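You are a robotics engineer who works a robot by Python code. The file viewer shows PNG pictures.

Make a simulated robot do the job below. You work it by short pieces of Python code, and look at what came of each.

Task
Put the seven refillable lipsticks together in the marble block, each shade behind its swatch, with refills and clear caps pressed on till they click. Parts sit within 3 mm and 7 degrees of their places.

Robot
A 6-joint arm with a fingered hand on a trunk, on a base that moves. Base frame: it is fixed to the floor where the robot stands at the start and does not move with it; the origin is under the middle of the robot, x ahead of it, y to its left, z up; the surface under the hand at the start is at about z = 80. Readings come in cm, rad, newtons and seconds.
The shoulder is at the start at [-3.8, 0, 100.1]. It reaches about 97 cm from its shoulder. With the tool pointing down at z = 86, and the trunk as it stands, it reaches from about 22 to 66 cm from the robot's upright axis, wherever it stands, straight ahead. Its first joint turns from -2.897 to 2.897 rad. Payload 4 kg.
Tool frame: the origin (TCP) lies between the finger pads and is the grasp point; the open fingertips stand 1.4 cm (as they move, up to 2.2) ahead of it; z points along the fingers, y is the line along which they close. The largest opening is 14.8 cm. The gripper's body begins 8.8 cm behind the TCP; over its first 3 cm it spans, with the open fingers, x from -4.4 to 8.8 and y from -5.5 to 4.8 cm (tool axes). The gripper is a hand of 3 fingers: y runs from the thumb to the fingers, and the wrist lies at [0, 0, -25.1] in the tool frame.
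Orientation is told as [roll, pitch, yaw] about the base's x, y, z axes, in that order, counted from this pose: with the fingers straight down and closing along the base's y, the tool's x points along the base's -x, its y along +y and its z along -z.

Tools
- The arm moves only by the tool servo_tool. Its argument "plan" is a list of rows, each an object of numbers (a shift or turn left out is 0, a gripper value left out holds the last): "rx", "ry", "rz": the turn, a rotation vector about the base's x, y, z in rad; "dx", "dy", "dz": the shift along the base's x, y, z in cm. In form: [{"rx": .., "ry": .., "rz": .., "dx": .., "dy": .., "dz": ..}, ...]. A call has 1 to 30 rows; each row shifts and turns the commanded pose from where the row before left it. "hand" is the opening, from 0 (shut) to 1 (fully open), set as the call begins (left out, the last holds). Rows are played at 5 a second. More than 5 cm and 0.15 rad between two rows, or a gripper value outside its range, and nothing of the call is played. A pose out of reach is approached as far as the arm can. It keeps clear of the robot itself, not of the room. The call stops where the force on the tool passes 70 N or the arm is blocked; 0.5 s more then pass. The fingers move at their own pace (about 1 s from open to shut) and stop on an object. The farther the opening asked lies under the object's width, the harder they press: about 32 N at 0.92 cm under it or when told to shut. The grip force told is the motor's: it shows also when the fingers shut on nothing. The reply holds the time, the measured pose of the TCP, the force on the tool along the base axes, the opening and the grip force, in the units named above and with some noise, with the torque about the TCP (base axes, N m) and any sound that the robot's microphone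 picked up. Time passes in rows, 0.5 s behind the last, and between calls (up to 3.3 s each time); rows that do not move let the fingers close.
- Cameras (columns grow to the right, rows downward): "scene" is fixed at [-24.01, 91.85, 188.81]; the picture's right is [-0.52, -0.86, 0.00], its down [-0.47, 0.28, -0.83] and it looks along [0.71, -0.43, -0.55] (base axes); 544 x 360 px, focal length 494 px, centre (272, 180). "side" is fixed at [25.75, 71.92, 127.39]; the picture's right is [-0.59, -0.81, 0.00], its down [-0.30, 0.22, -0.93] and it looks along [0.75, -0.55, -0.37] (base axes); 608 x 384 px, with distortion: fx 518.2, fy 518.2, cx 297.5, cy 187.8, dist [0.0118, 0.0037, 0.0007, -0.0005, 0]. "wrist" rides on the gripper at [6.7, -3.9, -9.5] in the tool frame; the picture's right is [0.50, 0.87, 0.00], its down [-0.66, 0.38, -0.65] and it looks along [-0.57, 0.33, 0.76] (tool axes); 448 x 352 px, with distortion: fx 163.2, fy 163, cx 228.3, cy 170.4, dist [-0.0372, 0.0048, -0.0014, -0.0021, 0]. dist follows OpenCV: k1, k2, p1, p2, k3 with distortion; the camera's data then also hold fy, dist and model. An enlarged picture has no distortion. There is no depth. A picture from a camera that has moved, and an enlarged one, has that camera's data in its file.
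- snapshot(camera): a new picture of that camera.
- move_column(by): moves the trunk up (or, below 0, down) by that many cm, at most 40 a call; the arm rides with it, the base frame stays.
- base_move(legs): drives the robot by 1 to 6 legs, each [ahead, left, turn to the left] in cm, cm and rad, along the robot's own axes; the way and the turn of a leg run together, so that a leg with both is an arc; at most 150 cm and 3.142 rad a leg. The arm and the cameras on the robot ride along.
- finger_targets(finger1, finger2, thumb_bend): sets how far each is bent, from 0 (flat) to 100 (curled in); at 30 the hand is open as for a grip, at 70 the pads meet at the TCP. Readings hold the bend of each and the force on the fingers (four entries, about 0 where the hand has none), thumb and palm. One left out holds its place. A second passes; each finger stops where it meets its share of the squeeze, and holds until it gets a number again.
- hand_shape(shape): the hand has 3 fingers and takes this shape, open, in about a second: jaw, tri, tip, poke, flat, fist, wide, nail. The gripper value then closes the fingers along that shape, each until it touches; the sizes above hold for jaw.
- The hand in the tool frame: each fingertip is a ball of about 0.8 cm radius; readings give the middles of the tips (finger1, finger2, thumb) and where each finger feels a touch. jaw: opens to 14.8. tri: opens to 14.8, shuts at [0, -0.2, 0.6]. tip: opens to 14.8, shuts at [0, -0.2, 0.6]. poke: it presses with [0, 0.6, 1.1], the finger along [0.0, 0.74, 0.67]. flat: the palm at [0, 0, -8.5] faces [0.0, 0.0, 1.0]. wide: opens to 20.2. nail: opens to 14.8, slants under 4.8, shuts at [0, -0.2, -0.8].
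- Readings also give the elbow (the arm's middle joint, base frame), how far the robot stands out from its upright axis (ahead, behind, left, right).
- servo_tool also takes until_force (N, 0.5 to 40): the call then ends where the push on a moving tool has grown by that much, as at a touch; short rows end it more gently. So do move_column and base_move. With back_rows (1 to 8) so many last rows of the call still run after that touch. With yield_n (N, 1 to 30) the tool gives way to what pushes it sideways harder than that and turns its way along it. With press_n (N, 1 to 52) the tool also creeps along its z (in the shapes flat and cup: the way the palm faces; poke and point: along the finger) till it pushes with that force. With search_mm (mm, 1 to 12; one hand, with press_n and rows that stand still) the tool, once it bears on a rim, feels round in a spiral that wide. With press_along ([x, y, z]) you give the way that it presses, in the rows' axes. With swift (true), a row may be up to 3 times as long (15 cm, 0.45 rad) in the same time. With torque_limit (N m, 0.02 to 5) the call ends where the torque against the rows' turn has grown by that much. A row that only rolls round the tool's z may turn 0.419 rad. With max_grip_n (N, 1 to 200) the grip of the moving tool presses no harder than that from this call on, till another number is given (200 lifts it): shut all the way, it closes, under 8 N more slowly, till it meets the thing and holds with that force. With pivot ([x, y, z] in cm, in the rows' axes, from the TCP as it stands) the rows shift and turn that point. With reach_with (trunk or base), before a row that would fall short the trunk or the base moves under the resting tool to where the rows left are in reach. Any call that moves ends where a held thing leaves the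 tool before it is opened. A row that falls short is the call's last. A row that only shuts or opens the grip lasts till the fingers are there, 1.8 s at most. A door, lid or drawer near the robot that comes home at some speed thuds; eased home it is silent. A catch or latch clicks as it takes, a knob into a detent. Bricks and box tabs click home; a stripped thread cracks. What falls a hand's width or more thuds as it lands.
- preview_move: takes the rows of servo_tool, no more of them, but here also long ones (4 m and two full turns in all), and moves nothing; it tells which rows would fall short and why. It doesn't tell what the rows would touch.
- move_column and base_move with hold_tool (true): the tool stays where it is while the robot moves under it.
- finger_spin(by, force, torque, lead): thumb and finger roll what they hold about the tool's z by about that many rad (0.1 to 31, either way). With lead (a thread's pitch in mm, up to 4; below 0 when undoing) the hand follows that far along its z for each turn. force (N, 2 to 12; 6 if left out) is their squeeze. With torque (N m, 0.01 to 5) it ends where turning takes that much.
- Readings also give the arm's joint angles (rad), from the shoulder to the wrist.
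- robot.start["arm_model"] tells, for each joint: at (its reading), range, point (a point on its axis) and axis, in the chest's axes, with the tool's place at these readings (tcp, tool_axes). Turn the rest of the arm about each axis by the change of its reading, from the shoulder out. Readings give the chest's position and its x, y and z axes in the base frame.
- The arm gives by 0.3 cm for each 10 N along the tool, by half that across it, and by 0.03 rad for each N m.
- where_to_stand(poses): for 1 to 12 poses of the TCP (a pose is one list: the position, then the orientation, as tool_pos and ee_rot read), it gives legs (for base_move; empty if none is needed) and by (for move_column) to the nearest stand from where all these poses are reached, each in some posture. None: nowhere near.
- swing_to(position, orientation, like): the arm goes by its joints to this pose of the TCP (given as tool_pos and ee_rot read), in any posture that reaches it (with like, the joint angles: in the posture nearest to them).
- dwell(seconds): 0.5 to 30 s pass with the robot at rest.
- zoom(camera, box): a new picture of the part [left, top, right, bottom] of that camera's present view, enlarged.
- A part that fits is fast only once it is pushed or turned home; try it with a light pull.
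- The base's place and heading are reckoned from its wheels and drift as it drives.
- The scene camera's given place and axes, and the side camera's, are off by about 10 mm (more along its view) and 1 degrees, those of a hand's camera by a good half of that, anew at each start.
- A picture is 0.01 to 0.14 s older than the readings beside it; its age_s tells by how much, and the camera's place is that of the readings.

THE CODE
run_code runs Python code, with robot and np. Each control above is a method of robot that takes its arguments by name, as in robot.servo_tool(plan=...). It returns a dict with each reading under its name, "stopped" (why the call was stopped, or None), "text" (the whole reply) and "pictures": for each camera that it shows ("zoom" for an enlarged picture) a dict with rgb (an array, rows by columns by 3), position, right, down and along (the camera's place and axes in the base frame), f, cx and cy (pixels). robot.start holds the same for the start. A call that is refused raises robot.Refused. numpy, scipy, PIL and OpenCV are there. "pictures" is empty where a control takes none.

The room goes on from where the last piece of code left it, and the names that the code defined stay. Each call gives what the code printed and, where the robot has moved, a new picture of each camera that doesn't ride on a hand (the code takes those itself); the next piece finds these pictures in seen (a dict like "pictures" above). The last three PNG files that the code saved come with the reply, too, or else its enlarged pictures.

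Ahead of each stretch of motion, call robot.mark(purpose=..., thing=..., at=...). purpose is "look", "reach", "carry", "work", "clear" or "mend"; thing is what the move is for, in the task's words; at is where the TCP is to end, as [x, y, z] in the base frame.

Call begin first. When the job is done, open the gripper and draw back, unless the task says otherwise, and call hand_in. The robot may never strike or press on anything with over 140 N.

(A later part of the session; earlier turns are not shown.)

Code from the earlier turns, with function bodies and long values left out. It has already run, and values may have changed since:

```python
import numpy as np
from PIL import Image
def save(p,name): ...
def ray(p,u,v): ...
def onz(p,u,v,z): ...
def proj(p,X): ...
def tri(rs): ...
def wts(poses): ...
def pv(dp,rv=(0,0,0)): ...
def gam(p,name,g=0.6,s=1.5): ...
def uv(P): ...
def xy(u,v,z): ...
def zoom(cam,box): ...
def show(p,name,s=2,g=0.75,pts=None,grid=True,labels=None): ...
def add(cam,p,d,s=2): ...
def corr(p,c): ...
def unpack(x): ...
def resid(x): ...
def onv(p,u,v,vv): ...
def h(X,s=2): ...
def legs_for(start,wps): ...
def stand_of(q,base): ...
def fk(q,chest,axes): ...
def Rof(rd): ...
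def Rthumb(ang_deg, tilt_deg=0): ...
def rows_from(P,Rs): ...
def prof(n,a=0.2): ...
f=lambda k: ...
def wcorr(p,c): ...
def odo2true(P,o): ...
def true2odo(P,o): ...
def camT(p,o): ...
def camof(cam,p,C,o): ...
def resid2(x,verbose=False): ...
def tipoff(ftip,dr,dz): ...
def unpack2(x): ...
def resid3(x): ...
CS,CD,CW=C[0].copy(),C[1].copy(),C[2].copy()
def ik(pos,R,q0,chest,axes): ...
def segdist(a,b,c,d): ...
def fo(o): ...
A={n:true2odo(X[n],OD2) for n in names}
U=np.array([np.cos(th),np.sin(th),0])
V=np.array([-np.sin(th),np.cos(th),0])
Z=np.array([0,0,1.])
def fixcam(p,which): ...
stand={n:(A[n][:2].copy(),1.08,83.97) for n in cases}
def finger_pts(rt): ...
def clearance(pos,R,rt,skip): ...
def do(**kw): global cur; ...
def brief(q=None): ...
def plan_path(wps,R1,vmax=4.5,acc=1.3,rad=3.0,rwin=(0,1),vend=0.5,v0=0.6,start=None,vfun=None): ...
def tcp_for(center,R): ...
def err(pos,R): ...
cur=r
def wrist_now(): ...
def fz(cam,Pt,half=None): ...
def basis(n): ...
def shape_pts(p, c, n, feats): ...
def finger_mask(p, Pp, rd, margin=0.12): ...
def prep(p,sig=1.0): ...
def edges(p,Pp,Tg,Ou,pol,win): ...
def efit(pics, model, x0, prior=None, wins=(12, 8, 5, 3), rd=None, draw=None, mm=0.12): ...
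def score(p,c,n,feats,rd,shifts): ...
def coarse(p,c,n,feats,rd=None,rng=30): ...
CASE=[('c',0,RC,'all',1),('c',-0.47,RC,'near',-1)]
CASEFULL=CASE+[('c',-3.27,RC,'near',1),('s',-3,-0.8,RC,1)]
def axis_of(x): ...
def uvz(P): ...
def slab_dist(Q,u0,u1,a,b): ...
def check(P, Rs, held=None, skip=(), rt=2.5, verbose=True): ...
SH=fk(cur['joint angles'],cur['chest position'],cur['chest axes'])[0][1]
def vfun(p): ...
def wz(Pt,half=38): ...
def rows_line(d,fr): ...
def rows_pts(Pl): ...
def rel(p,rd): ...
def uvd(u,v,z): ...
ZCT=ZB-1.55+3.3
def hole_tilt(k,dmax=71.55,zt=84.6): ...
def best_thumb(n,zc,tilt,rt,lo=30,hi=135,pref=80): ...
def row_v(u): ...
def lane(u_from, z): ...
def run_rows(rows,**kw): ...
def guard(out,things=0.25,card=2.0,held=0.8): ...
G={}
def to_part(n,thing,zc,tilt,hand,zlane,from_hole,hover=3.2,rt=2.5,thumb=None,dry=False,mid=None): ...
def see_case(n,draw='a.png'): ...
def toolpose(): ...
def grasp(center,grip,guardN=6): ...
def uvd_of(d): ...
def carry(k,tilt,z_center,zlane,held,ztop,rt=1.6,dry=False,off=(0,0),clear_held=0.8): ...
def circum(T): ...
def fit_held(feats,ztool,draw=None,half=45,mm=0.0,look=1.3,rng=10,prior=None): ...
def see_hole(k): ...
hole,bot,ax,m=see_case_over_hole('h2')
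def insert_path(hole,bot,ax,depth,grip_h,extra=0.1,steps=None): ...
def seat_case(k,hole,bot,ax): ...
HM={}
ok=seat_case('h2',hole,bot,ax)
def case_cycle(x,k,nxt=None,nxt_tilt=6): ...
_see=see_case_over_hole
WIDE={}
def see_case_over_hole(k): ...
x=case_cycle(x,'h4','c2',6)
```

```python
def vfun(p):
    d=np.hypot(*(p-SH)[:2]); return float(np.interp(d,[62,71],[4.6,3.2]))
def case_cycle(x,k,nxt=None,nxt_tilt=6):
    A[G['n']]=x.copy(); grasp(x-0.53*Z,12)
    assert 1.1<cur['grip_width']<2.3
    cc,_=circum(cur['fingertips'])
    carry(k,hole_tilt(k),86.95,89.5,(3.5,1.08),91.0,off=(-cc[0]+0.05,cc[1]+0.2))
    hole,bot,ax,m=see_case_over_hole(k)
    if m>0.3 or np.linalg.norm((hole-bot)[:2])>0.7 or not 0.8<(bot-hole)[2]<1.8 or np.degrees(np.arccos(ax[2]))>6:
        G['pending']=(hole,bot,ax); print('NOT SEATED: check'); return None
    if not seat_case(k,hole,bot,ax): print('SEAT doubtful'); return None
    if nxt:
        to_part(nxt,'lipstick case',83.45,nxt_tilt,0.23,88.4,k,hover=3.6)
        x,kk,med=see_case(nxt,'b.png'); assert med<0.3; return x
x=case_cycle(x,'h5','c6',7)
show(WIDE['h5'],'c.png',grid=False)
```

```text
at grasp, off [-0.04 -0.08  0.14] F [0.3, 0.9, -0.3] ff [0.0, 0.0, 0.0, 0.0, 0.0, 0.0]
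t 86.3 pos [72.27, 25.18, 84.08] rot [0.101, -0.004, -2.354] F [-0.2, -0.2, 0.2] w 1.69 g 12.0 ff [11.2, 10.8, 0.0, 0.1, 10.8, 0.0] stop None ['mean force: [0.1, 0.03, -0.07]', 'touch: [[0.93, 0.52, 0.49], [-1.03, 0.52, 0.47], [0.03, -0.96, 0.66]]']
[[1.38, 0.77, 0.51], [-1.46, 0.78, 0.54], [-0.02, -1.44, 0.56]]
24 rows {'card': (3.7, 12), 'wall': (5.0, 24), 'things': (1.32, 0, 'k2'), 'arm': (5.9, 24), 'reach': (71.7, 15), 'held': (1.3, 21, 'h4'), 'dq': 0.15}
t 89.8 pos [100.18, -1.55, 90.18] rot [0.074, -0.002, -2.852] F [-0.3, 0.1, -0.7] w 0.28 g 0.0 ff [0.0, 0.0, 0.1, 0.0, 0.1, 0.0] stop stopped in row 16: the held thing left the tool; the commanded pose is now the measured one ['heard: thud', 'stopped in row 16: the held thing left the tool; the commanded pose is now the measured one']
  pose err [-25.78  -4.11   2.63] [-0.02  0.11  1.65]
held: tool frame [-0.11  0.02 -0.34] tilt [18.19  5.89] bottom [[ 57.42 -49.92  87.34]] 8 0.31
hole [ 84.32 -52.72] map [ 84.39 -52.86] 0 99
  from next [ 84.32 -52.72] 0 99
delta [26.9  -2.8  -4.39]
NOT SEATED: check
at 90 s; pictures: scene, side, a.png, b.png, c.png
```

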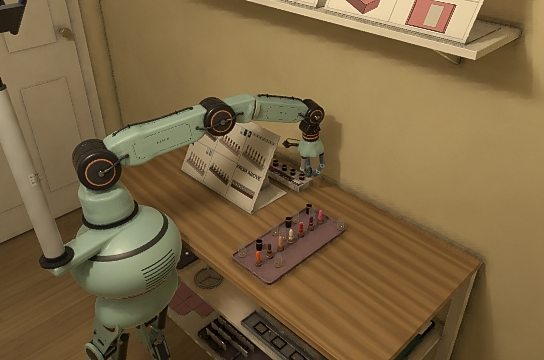

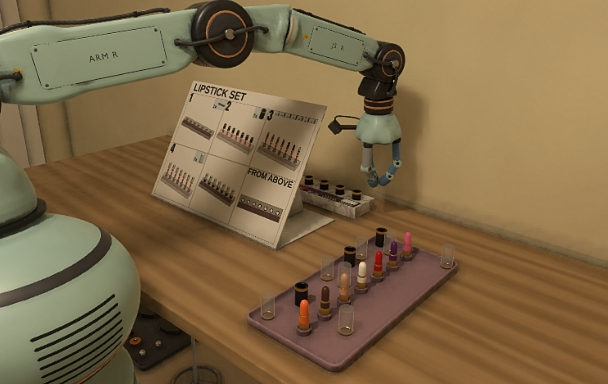

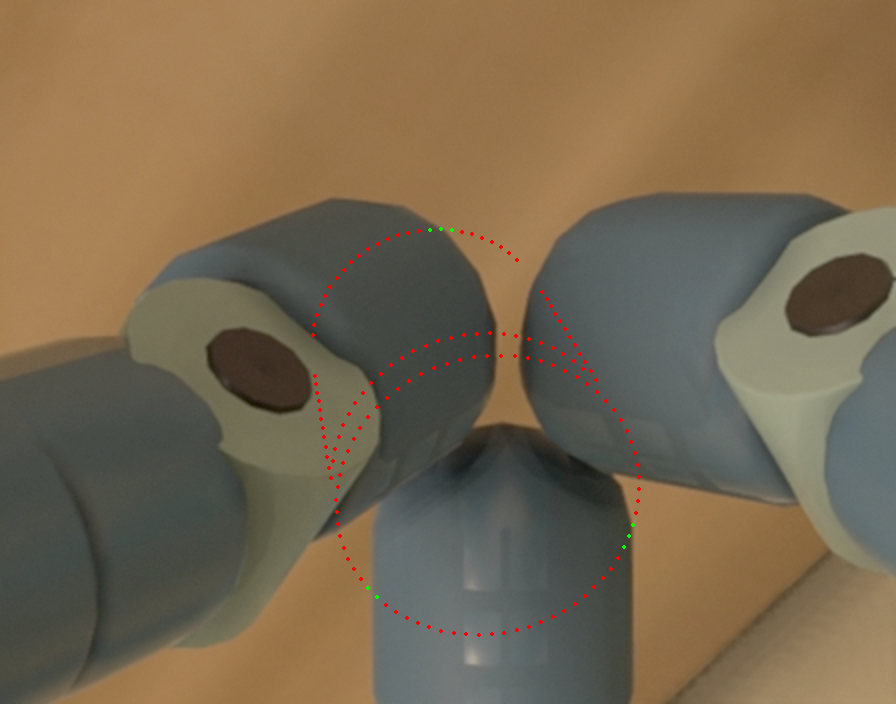

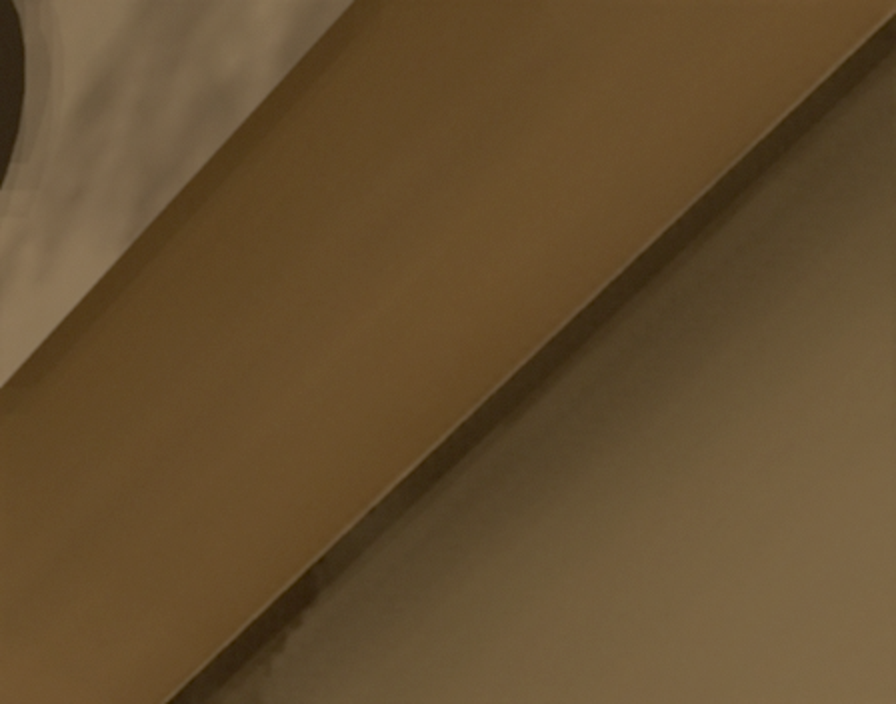

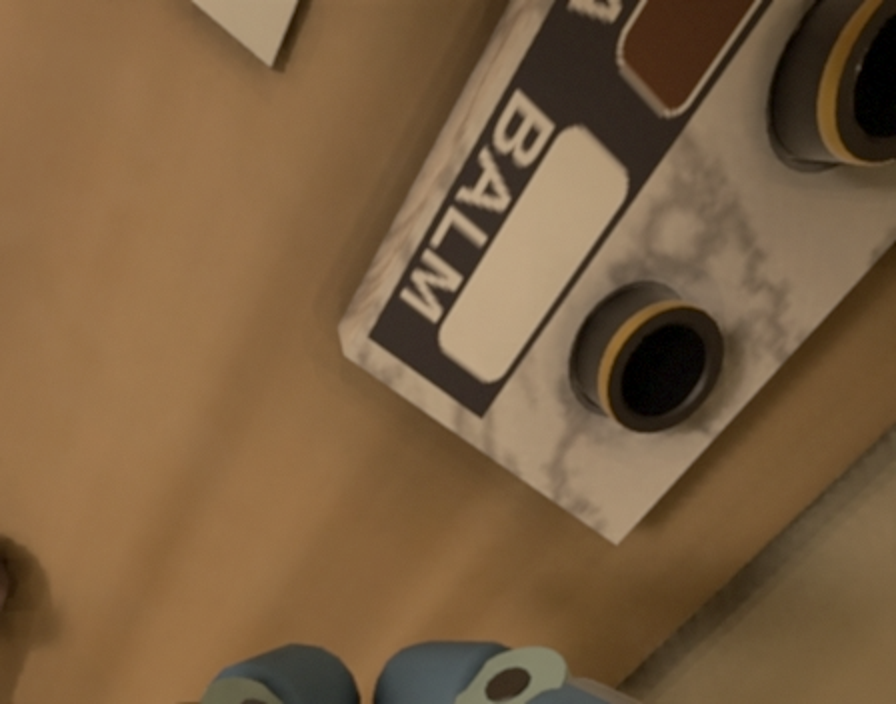

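```python
Zs=fixcam(zoom('scene',[226,195,352,288]),'scene'); Zd=fixcam(zoom('side',[240,220,470,378]),'side')
rest=[n for n in stand if n[0]!='h']
show(Zs,'a.png',pts=proj(Zs,np.array([A[n] for n in rest])),labels=rest)
Zd2=fz('side',xy(50,-39,82.5)); show(Zd2,'b.png',pts=proj(Zd2,np.array([A[n] for n in rest])),labels=rest)
Zw=zoom('wrist',[0,40,240,228]); show(Zw,'c.png')
```

```text
at 90 s; pictures: a.png, b.png, c.png
```

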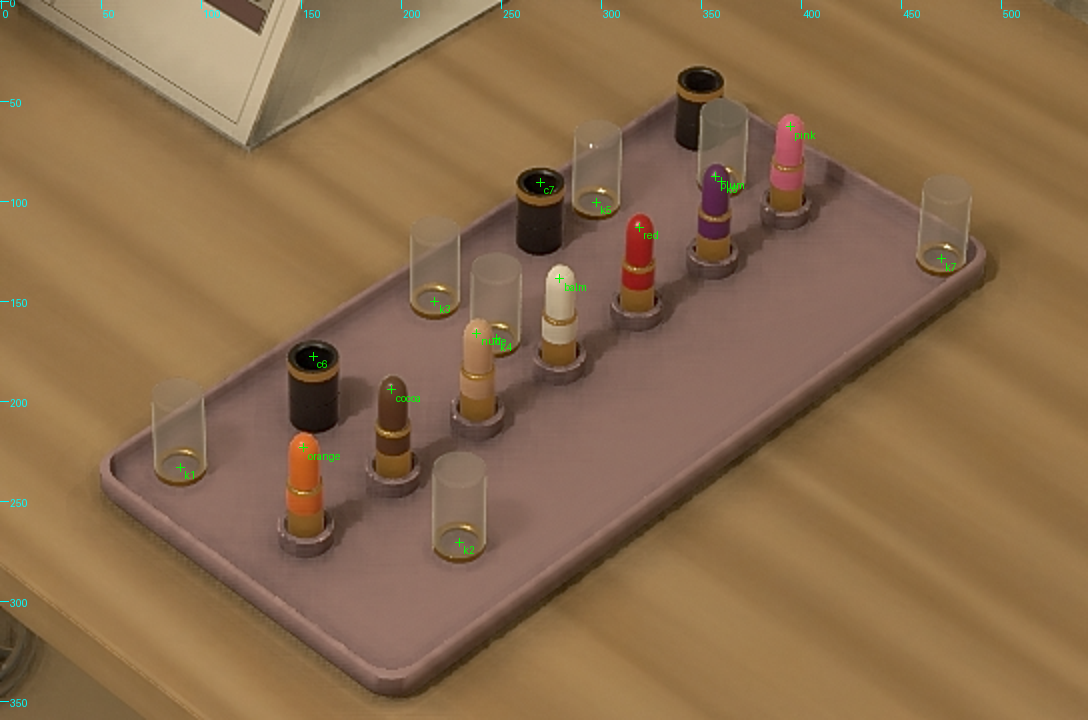

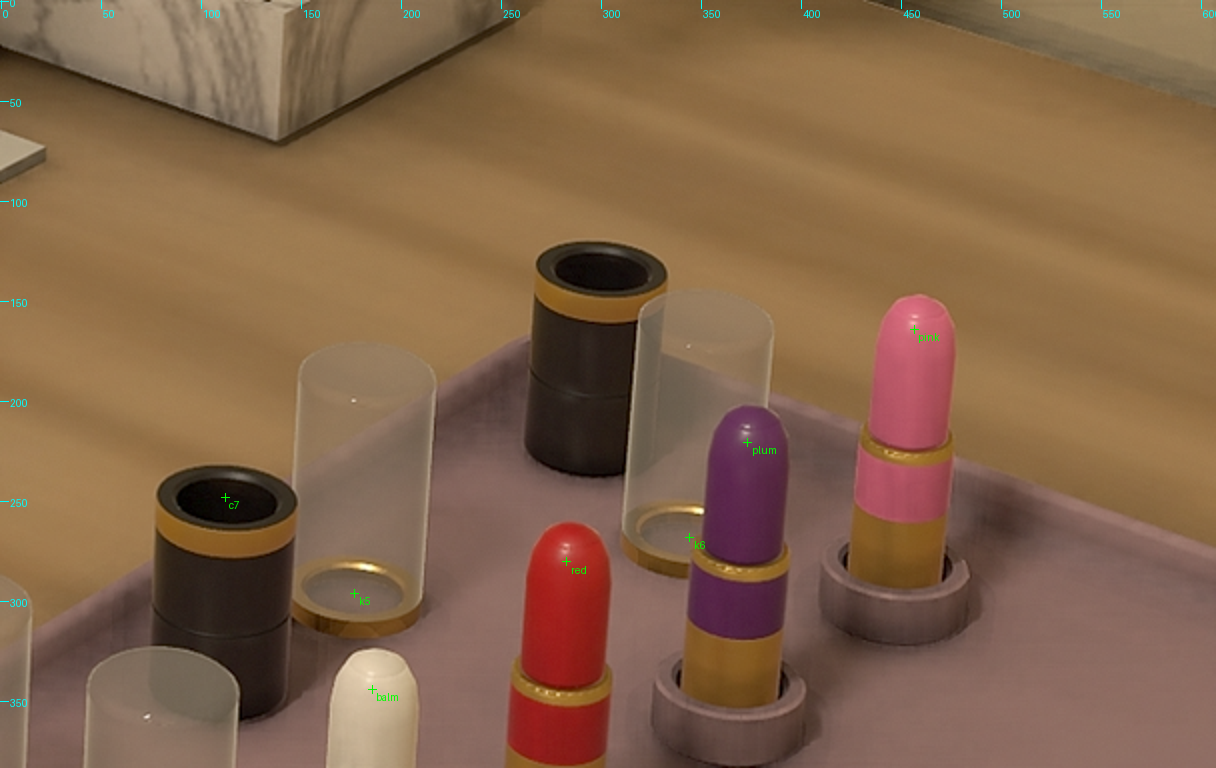

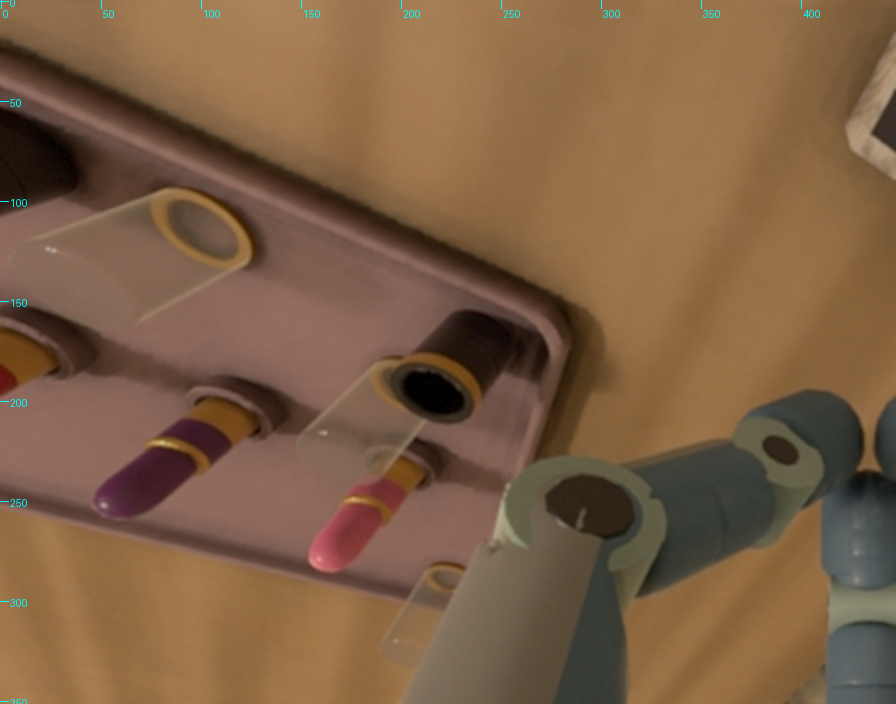

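```python
c0=onz(Zd2,601/2,269/2,83.97); print(uvz(c0))
x,n,med=efit([Zd2],lambda x:[(np.r_[x[:2],83.97],Z,CASE)],c0[:2],wins=(5,3)); print(uv(x),n,med)
A['c2']=np.r_[x,83.97]+uvd(0.03,-0.25,0); stand['c2']=(A['c2'][:2].copy(),1.08,83.97)
a,c=best_thumb('c2',83.22,6,2.5); print(a,c)
Rg=Rthumb(a,6); pg=tcp_for([*A['c2'][:2],83.22],Rg); G.update(n='c2',R=Rg,thing='lipstick case',pg=pg)
rows,P,Rs=plan_path([np.r_[pg[:2],89.8],pg+3.8*Z],Rg,rad=[3.5],rwin=(0,0.9),vfun=vfun); out=check(P,Rs,skip=['c2']); guard(out)
robot.mark(purpose='mend',thing='lipstick case that slipped',at=[float(v) for v in pg])
do(plan=rows,hand=0.23); brief()
x,kk,med=see_case('c2','b.png')
```

```text
[[ 50.85 -39.96  83.97]]
[ 50.84 -39.97] 98 0.27382330638042784
84 1.0503141193332217
6 rows {'card': (2.1, 3), 'wall': (7.7, 0), 'things': (2.17, 6, 'k6'), 'arm': (8.1, 0), 'reach': (71.4, 0), 'held': (99, 0, None), 'dq': 0.16}
t 91.5 pos [90.4, 5.86, 87.65] rot [0.107, -0.001, -2.987] F [-0.1, -0.4, -0.3] w 3.43 g 0.0 ff [0.0, 0.0, 0.1, 0.1, 0.0, 0.0] stop None []
c2 seen [[ 50.89 -40.12  83.96]] map [[ 50.87 -40.22  83.97]] 98 0.11
at 92 s; pictures: scene, side, b.png
```

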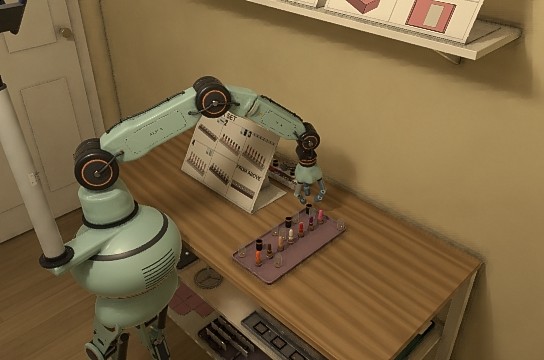

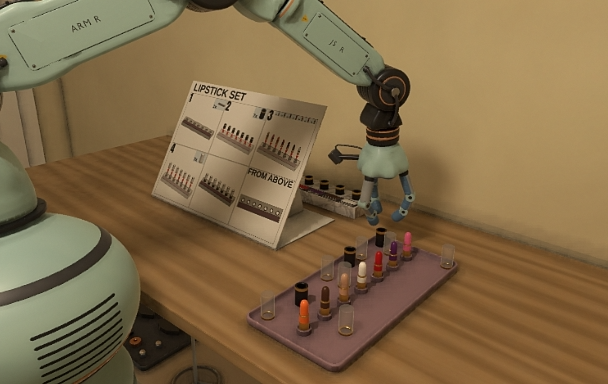

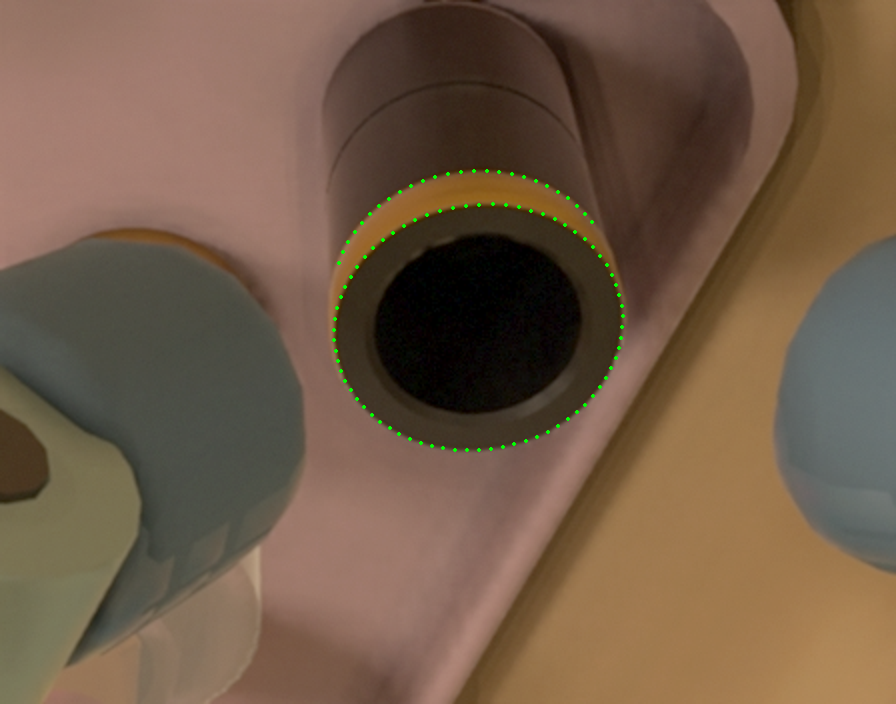

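```python
def carry(k,tilt,z_center,zlane,held,ztop,rt=1.6,dry=False,off=(0,0),clear_held=0.8):
    n=G['n']; stand.pop(n,None); p=np.array(cur['tool_pos']); Rh=Rthumb(90,tilt)
    ph=tcp_for([*(A[k]+off[0]*U+off[1]*V)[:2],z_center],Rh); uk=uv(A[k])[0]
    ln=lane(uk,zlane)[::-1]; ln[0][2]=max(ztop,zlane); ln[1][2]=0.5*(ln[0][2]+zlane)
    wps=[np.r_[p[:2],ztop]]+ln+[np.r_[ph[:2],zlane],ph]
    for vs in (1,1.08,1.16,1.25):
        rows,P,Rs=plan_path(wps,Rh,rad=[2.6]+[5]*len(ln)+[2.0],rwin=(0.15,0.85),vfun=lambda q:min(4.85,vs*vfun(q)),vmax=4.85,acc=1.3*vs)
        if len(rows)<=30: break
    out=check(P,Rs,held=held,skip=[n,k],rt=rt); guard(out,held=clear_held); G['k']=k; G['Rh']=Rh
    if dry: return rows,P,Rs
    robot.mark(purpose='carry',thing=G['thing'],at=[float(x) for x in ph-G.get('drop',2.8)*Z])
    run_rows(rows); brief(); assert cur['stopped'] is None; err(ph,Rh)
def to_part(n,thing,zc,tilt,hand,zlane,from_hole,hover=3.2,rt=2.5,thumb=None,dry=False,ztop=89.6):
    a,c=best_thumb(n,zc,tilt,rt) if thumb is None else (thumb,None)
    Rg=Rthumb(a,tilt); pg=tcp_for([*A[n][:2],zc],Rg); print(n,'thumb',a,'clear',c)
    p=np.array(cur['tool_pos']); u0=uv(p)[0]; ztop=max(zlane,ztop)
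    ln=lane(u0,zlane); ln[-1][2]=ztop if ztop>zlane else 0.5*(ztop+zlane)
    wps=[np.r_[p[:2],zlane]]+ln+[np.r_[pg[:2],max(89.6,pg[2]+hover+1.2)],pg+hover*Z]
    for vs in (1,1.08,1.16,1.25):
        rows,P,Rs=plan_path(wps,Rg,rad=[2.2]+[5]*len(ln)+[2.5],rwin=(0.2,0.92),vfun=lambda q:min(4.85,vs*vfun(q)),vmax=4.85,acc=1.3*vs)
        if len(rows)<=30: break
    out=check(P,Rs,skip=[n,from_hole],rt=rt); guard(out)
    if dry: return rows,P,Rs
    G.update(n=n,R=Rg,zc=zc,thing=thing,pg=pg)
    robot.mark(purpose='clear',thing=G.get('last','lipstick case'),at=[float(x) for x in p+3*Z])
    do(plan=[dict(dx=0)],hand=hand)
    if G.get('after_release'): G['after_release']()
    robot.mark(purpose='reach',thing=thing,at=[float(x) for x in pg])
    run_rows(rows); brief(); err(pg+hover*Z,Rg)
def see_case_over_hole(k):
    WIDE[k]=zoom('wrist',[150,0,350,157])
    x,n,med,p=fit_held(CASEFULL,G.get('ztool',-0.2),'a.png'); ax=axis_of(x); bot=x[:3]-3.3*ax; t,R=toolpose()
    print('held: tool frame',R.T@(x[:3]-t),'tilt',np.degrees([ax@U,ax@V]),'bottom',uvz(bot),n,round(med,2))
    hole,m2=see_hole(k); print('delta',uvd_of(hole-bot)); return hole,bot,ax,max(med,m2)
def hold_check(feats,ztool):
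    x,n,med,p=fit_held(feats,ztool,'held.png'); t,R=toolpose(); q=R.T@(x[:3]-t); ax=axis_of(x)
    print('in hand',q,'tilt',np.degrees([ax@U,ax@V]),n,round(med,2)); return q
A['c2']=x.copy(); grasp(x-0.8*Z,7)
q=hold_check(CASEFULL,-0.2); depth=np.mean([f[2] for f in cur['fingertips']])-q[2]; print('grip depth',depth)
assert depth>0.6
cc,_=circum(cur['fingertips'])
carry('h5',hole_tilt('h5'),86.7,89.3,(3.2,1.08),89.6,off=(-cc[0]+0.05,cc[1]+0.2))
hole,bot,ax,m=see_case_over_hole('h5')
```

```text
at grasp, off [ 0.1  -0.25  0.2 ] F [0.5, 0.1, -0.6] ff [0.0, 0.1, 0.0, 0.0, 0.0, 0.0]
t 94.3 pos [90.36, 5.93, 83.86] rot [0.105, -0.003, -2.987] F [0.6, -0.3, 0.1] w 1.8 g 5.8 ff [4.4, 4.9, 0.0, 0.1, 4.3, 0.0] stop None ['mean force: [0.01, 0.12, 0.11]', 'touch: [[0.92, 0.51, 0.49], [-0.88, 0.46, 0.53], [0.01, -1.01, 0.6]]']
[[1.42, 0.82, 0.47], [-1.45, 0.82, 0.64], [0.01, -1.61, 0.65]]
in hand [-0.01  0.17 -0.11] tilt [0.43 2.6 ] 85 0.13
grip depth 0.7001239548187868
17 rows {'card': (3.7, 3), 'wall': (4.9, 17), 'things': (0.91, 0, 'k6'), 'arm': (5.7, 17), 'reach': (71.2, 9), 'held': (1.4, 14, 'h4'), 'dq': 0.15}
t 98.2 pos [126.01, 2.42, 87.29] rot [0.072, 0.0, -2.879] F [0.7, -0.2, -0.9] w 1.69 g 5.0 ff [3.6, 4.4, 0.0, 0.1, 4.7, 0.0] stop None ['touch: [[0.89, 0.48, 0.51], [-0.97, 0.55, 0.58], [-0.07, -0.96, 0.64]]']
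  pose err [ 0.06 -0.04 -0.01] [0.12 0.03 0.1 ]
held: tool frame [-0.    0.18 -0.1 ] tilt [0.23 1.54] bottom [[ 84.61 -52.74  84.1 ]] 98 0.13
hole [ 84.53 -52.86] map [ 84.39 -52.86] 32 0.19
  from next [ 84.52 -52.85] 65 0.2
delta [-0.08 -0.11 -1.15]
at 98 s; pictures: scene, side, held.png, a.png, b.png
```

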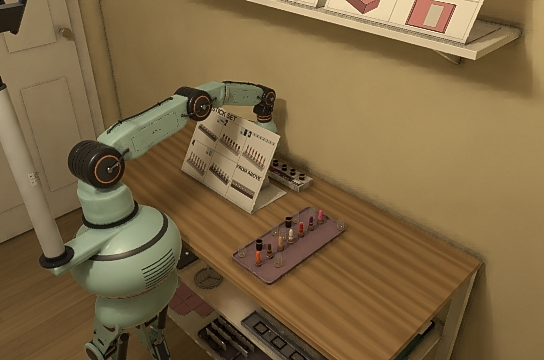

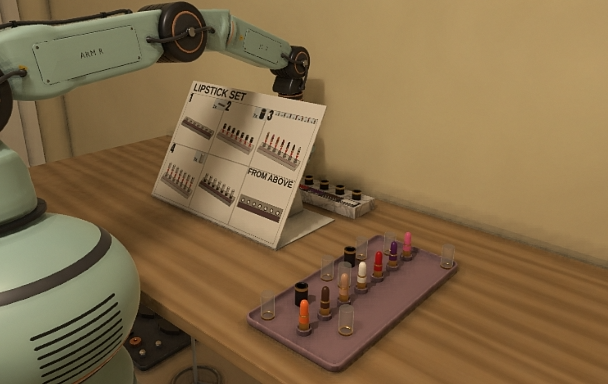

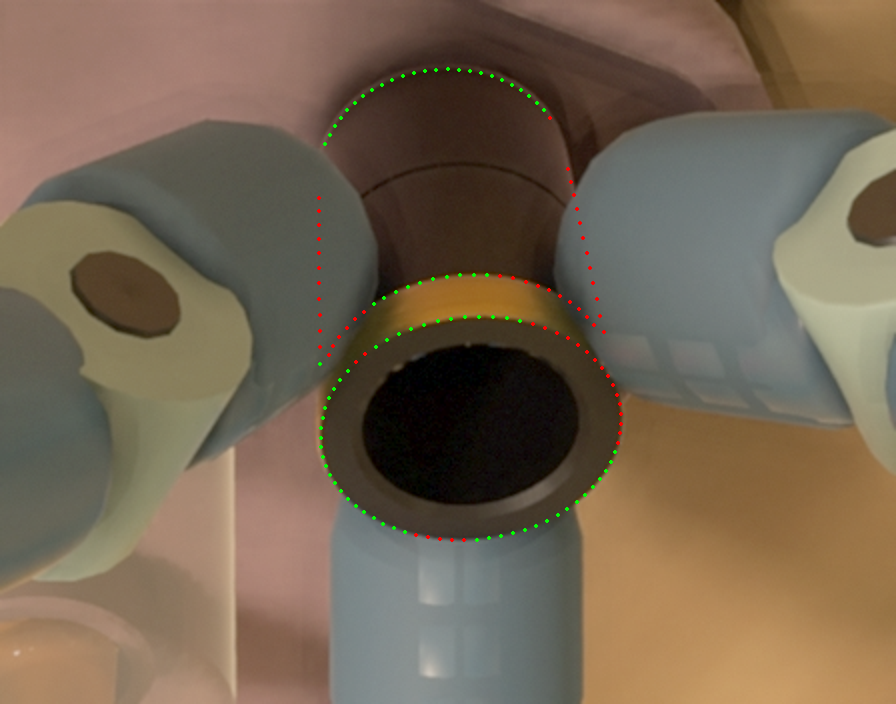

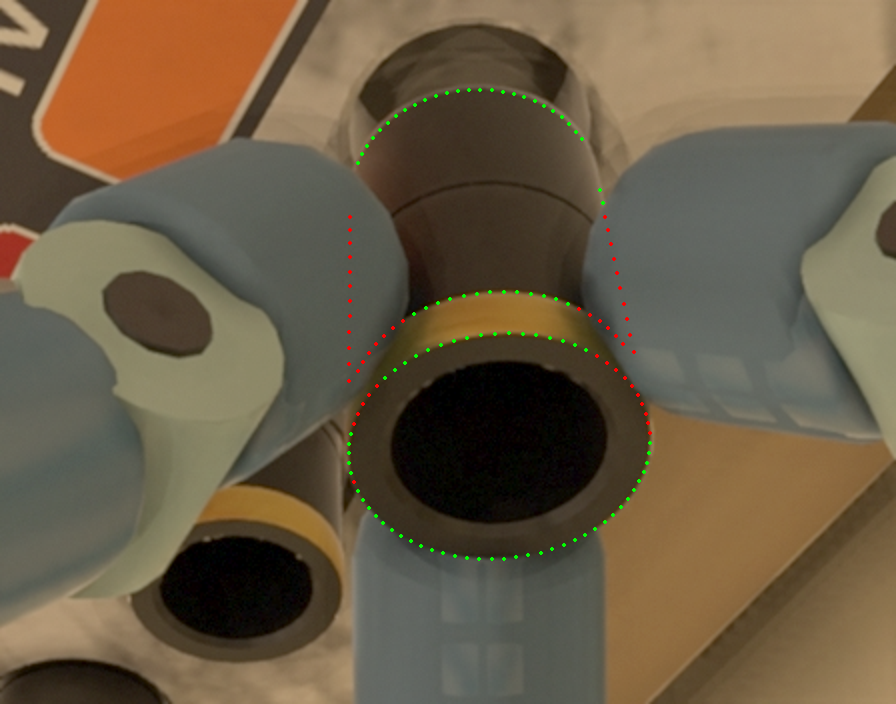

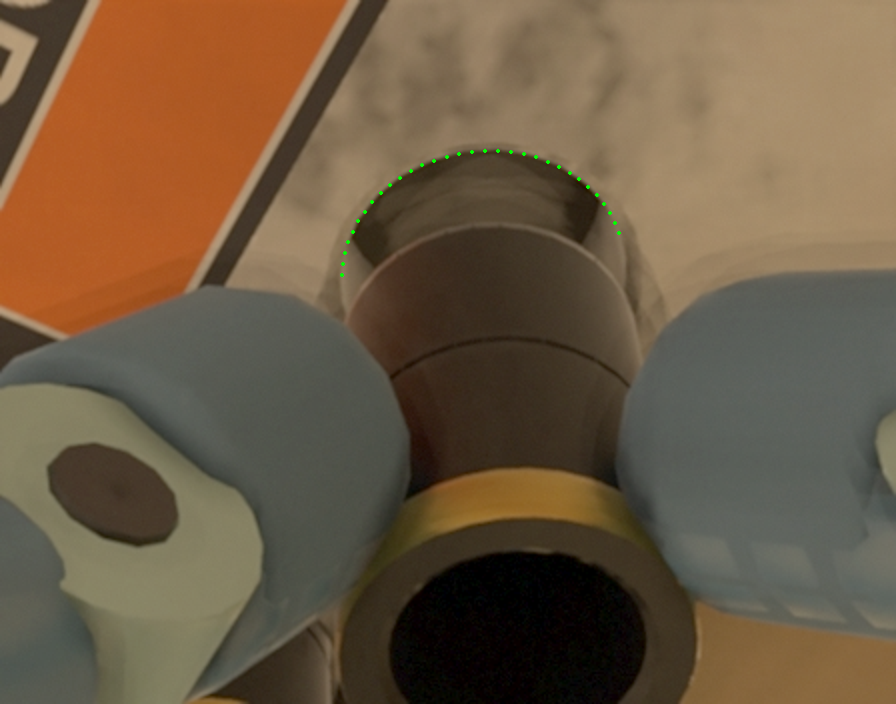

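```python
for k in ('h6','h7'): A[k]=A[k]+0.1*U
ok=seat_case('h5',hole,bot,ax); print(ok)
if ok:
    to_part('c6','lipstick case',83.17,7,0.23,88.4,'h5',hover=3.9)
    x,k,med=see_case('c6','b.png')
show(WIDE['h5'],'c.png',grid=False,s=1.5)
```

```text
t 100.5 pos [125.82, 2.39, 84.52] rot [0.072, 0.002, -2.879] F [-0.2, 0.8, -0.3] w 1.77 g 4.5 ff [4.4, 4.8, 0.0, 0.1, 4.7, 0.1] stop None ['touch: [[0.91, 0.56, 0.46], [-0.86, 0.61, 0.6], [-0.04, -1.03, 0.6]]']
moved [-0.26 -0.07 -2.84] planned [-0.08 -0.17 -2.8 ]
seated top [[ 84.39 -52.79  84.61]] 59 0.12
True
c6 thumb 99 clear 1.115414747381306
22 rows {'card': (3.6, 8), 'wall': (4.8, 0), 'things': (0.57, 0, 'h4'), 'arm': (3.3, 0), 'reach': (71.6, 9), 'held': (99, 0, None), 'dq': 0.2}
t 106.4 pos [82.42, 30.72, 87.41] rot [0.128, 0.002, -2.727] F [0.2, -0.8, -0.2] w 3.39 g 0.1 ff [0.0, 0.0, 0.0, 0.0, 0.0, 0.0] stop None []
  pose err [ 0.13 -0.08 -0.26] [-0.26 -0.24 -0.19]
c6 seen [[ 49.72 -14.08  83.9 ]] map [[ 49.58 -14.02  83.98]] 98 0.09
at 106 s; pictures: scene, side, a.png, b.png, c.png
```

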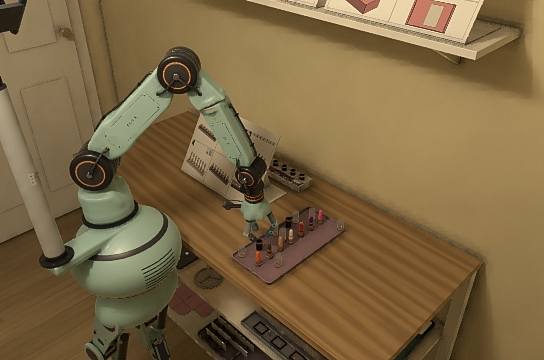

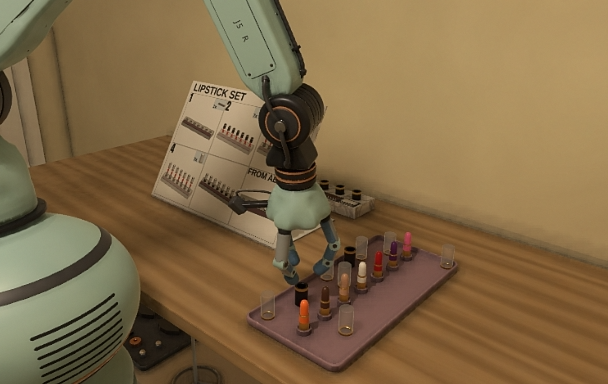

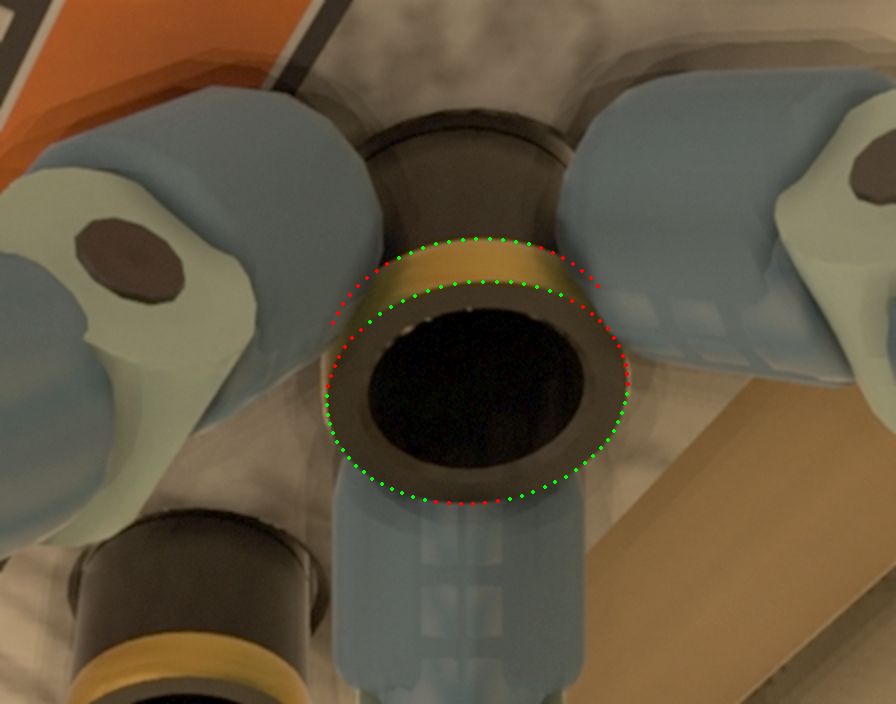

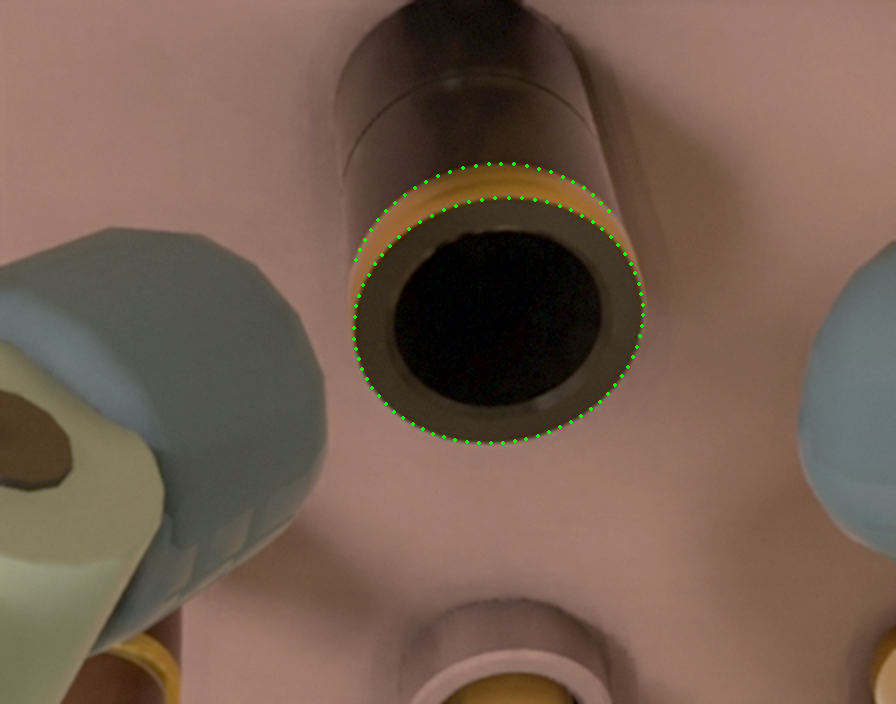

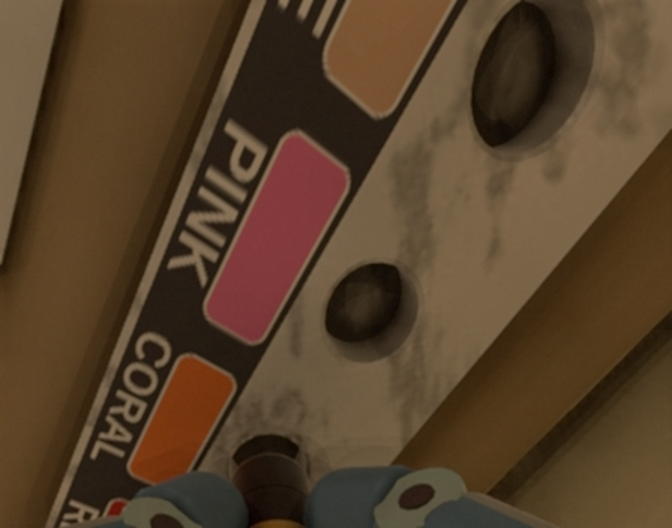

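```python
def case_cycle(x,k):
    A[G['n']]=x.copy(); grasp(x-0.85*Z,7)
    q=hold_check(CASEFULL,-0.2); depth=np.mean([f[2] for f in cur['fingertips']])-q[2]; print('grip depth',depth); G['ztool']=q[2]
    assert 1.1<cur['grip_width']<2.3 and depth>0.6
    cc,_=circum(cur['fingertips'])
    carry(k,hole_tilt(k),86.7,89.3,(3.2,1.08),90.6,off=(-cc[0]+0.05,cc[1]+0.2))
    hole,bot,ax,m=see_case_over_hole(k)
    if m>0.3 or np.linalg.norm((hole-bot)[:2])>0.7 or not 0.8<(bot-hole)[2]<1.8 or np.degrees(np.arccos(ax[2]))>6:
        G['pending']=(hole,bot,ax); print('NOT SEATED: check'); return False
    return seat_case(k,hole,bot,ax)
ok=case_cycle(x,'h6'); print(ok)
if ok:
    to_part('c7','lipstick case',83.15,9,0.23,88.5,'h6',hover=3.9)
    x,k,med=see_case('c7','b.png')
```

```text
at grasp, off [-0.01 -0.09  0.28] F [0.0, -0.5, 0.4] ff [0.1, 0.1, 0.1, 0.0, 0.0, 0.0]
t 109.1 pos [82.47, 30.65, 83.91] rot [0.126, 0.002, -2.727] F [1.4, -0.9, 0.2] w 1.76 g 6.8 ff [6.2, 6.3, 0.0, 0.0, 6.0, 0.1] stop None ['mean force: [0.05, 0.0, 0.09]', 'touch: [[0.86, 0.6, 0.46], [-0.9, 0.56, 0.65], [0.07, -1.11, 0.6]]']
[[1.42, 0.77, 0.56], [-1.4, 0.81, 0.63], [-0.09, -1.63, 0.67]]
in hand [ 0.06  0.12 -0.22] tilt [-2.83  3.42] 102 0.34
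grip depth 0.8362430864789432
25 rows {'card': (3.4, 16), 'wall': (5.0, 25), 'things': (1.71, 0, 'k1'), 'arm': (5.5, 25), 'reach': (71.1, 25), 'held': (1.4, 22, 'h5'), 'dq': 0.2}
t 114.5 pos [130.59, 3.76, 87.21] rot [0.088, -0.004, -2.878] F [0.0, 1.1, -0.1] w 1.86 g 7.3 ff [5.8, 6.1, 0.0, 0.0, 6.9, 0.1] stop None ['touch: [[0.88, 0.5, 0.46], [-0.98, 0.46, 0.55], [0.03, -1.16, 0.61]]']
  pose err [-0.07  0.13 -0.09] [0.14 0.28 0.16]
held: tool frame [ 0.01  0.14 -0.14] tilt [0.44 1.73] bottom [[ 89.44 -52.72  84.18]] 95 0.15
hole [ 89.35 -52.95] map [ 89.25 -52.91] 32 0.13
  from next [ 89.38 -52.96] 67 0.61
delta [-0.1  -0.23 -1.23]
t 116.9 pos [130.72, 3.4, 84.43] rot [0.089, -0.003, -2.878] F [-0.6, 0.1, 2.1] w 1.78 g 6.8 ff [5.8, 5.9, 0.1, 0.0, 6.7, 0.0] stop None ['touch: [[0.9, 0.58, 0.6], [-0.93, 0.52, 0.52], [0.02, -1.02, 0.58]]']
moved [-0.21 -0.36 -2.79] planned [-0.11 -0.29 -2.88]
seated top [[ 89.28 -53.03  84.73]] 68 0.15
True
c7 thumb 105 clear 0.6401573834647106
21 rows {'card': (2.8, 10), 'wall': (4.7, 0), 'things': (0.88, 0, 'h5'), 'arm': (2.8, 0), 'reach': (71.6, 0), 'held': (99, 0, None), 'dq': 0.19}
t 122.7 pos [87.42, 16.37, 87.81] rot [0.161, 0.001, -2.621] F [-0.7, -0.2, 0.3] w 3.38 g 0.0 ff [0.1, 0.0, 0.0, 0.1, 0.0, 0.0] stop None []
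  pose err [-0.04 -0.05  0.17] [-0.17 -0.16 -0.11]
c7 seen [[ 50.92 -29.49  84.02]] map [[ 50.89 -29.27  83.99]] 98 0.09
at 123 s; pictures: scene, side, held.png, a.png, b.png
```

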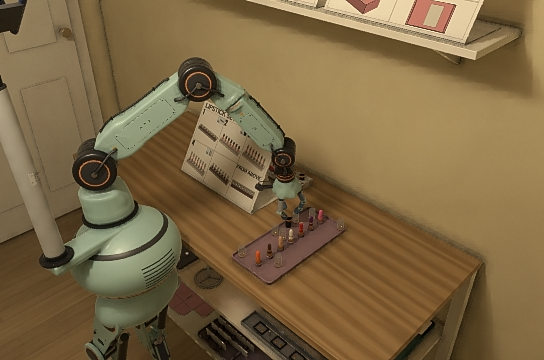

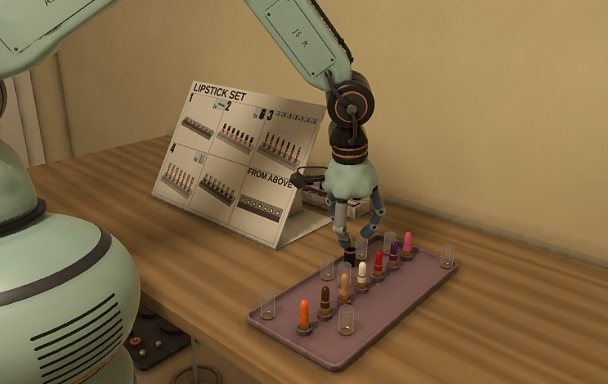

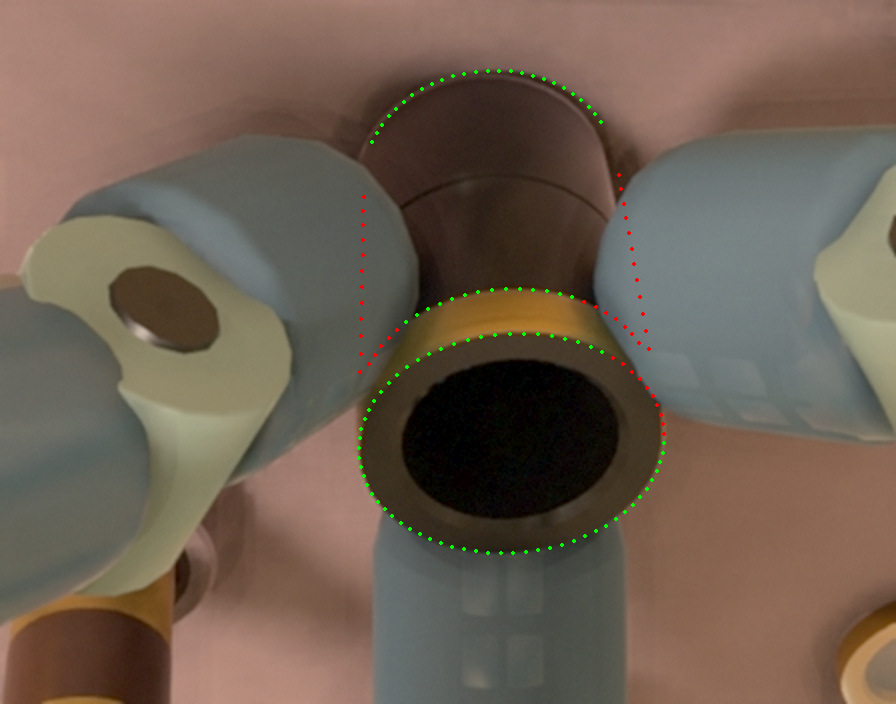

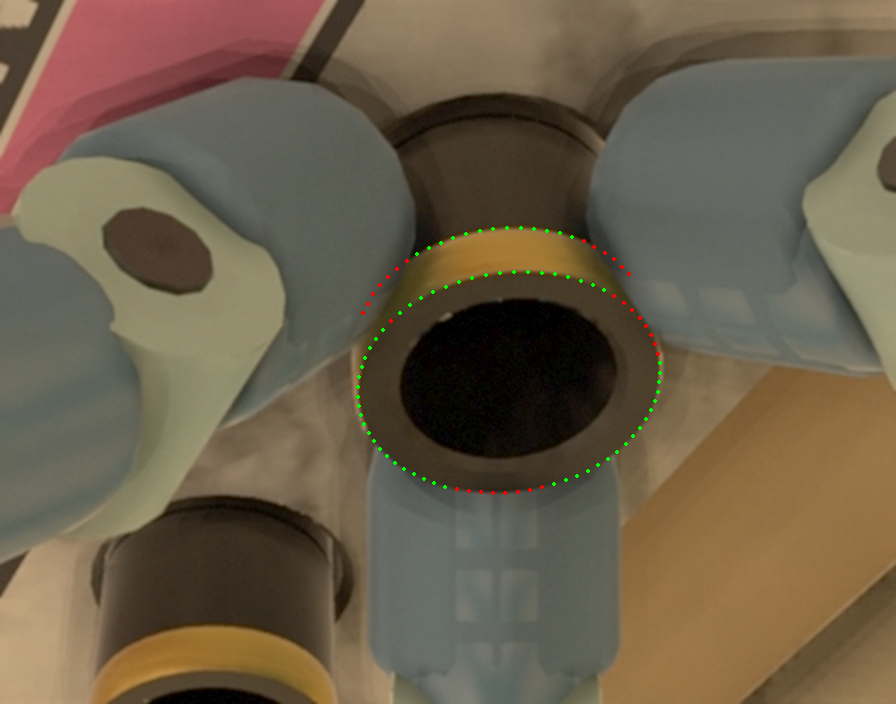

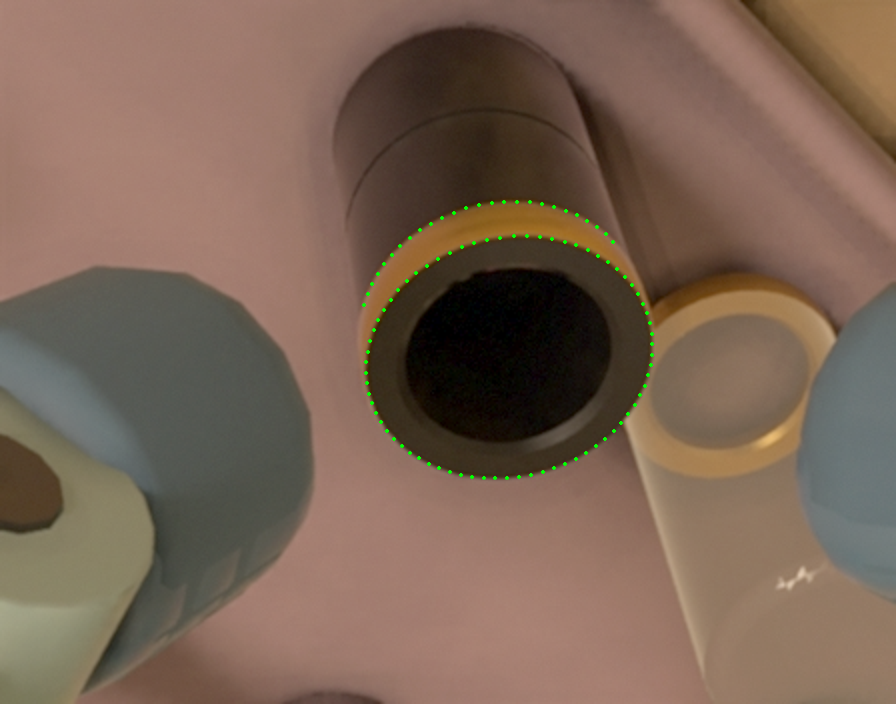

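```python
ok=case_cycle(x,'h7'); print(ok, cur['joint angles'])
show(WIDE['h7'],'c.png',grid=False,s=1.5)
```

```text
at grasp, off [ 0.1  -0.12 -0.11] F [0.3, -0.5, 0.6] ff [0.0, 0.0, 0.0, 0.1, 0.0, 0.1]
t 125.2 pos [87.66, 16.16, 83.68] rot [0.161, 0.001, -2.621] F [0.2, -0.9, 0.2] w 1.64 g 4.4 ff [3.6, 4.2, 0.0, 0.0, 4.0, 0.1] stop None ['mean force: [0.05, -0.1, 0.16]', 'touch: [[0.89, 0.41, 0.57], [-1.07, 0.43, 0.55], [-0.02, -1.07, 0.74]]']
[[1.42, 0.89, 0.63], [-1.59, 0.9, 0.6], [-0.03, -1.64, 0.66]]
in hand [-0.01  0.23 -0.36] tilt [-1.4   1.98] 112 0.26
grip depth 0.9876809658842145
23 rows {'card': (2.5, 12), 'wall': (5.4, 22), 'things': (0.62, 0, 'k5'), 'arm': (5.1, 23), 'reach': (71.0, 23), 'held': (1.4, 20, 'h6'), 'dq': 0.19}
t 130.2 pos [135.27, 5.05, 87.37] rot [0.128, 0.002, -2.877] F [0.9, 0.3, -0.5] w 1.55 g 4.8 ff [4.2, 5.2, 0.0, 0.0, 4.9, 0.0] stop None ['touch: [[0.87, 0.48, 0.57], [-0.91, 0.56, 0.59], [-0.05, -0.97, 0.69]]']
  pose err [-0.06  0.11  0.07] [-0.05 -0.13  0.22]
held: tool frame [-0.03  0.22 -0.32] tilt [-0.57  3.43] bottom [[ 94.09 -52.78  84.32]] 91 0.09
hole [ 94.08 -52.98] map [ 94.01 -52.96] 32 0.21
delta [-0.01 -0.2  -1.37]
t 132.7 pos [135.46, 4.64, 84.46] rot [0.128, 0.002, -2.876] F [-2.0, -0.2, 2.9] w 1.65 g 7.2 ff [4.5, 6.9, 0.0, 0.0, 8.6, 0.0] stop None ['touch: [[0.88, 0.64, 0.47], [-0.95, 0.62, 0.54], [0.07, -1.12, 0.8]]']
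moved [ 0.11 -0.41 -2.89] planned [ 0.01 -0.32 -3.02]
seated top [[ 94.23 -53.04  84.83]] 73 0.43
True [1.475, 1.384, 0.0, 0.541, 0.086, 1.084, 0.175]
at 133 s; pictures: scene, side, b.png, a.png, c.png
```

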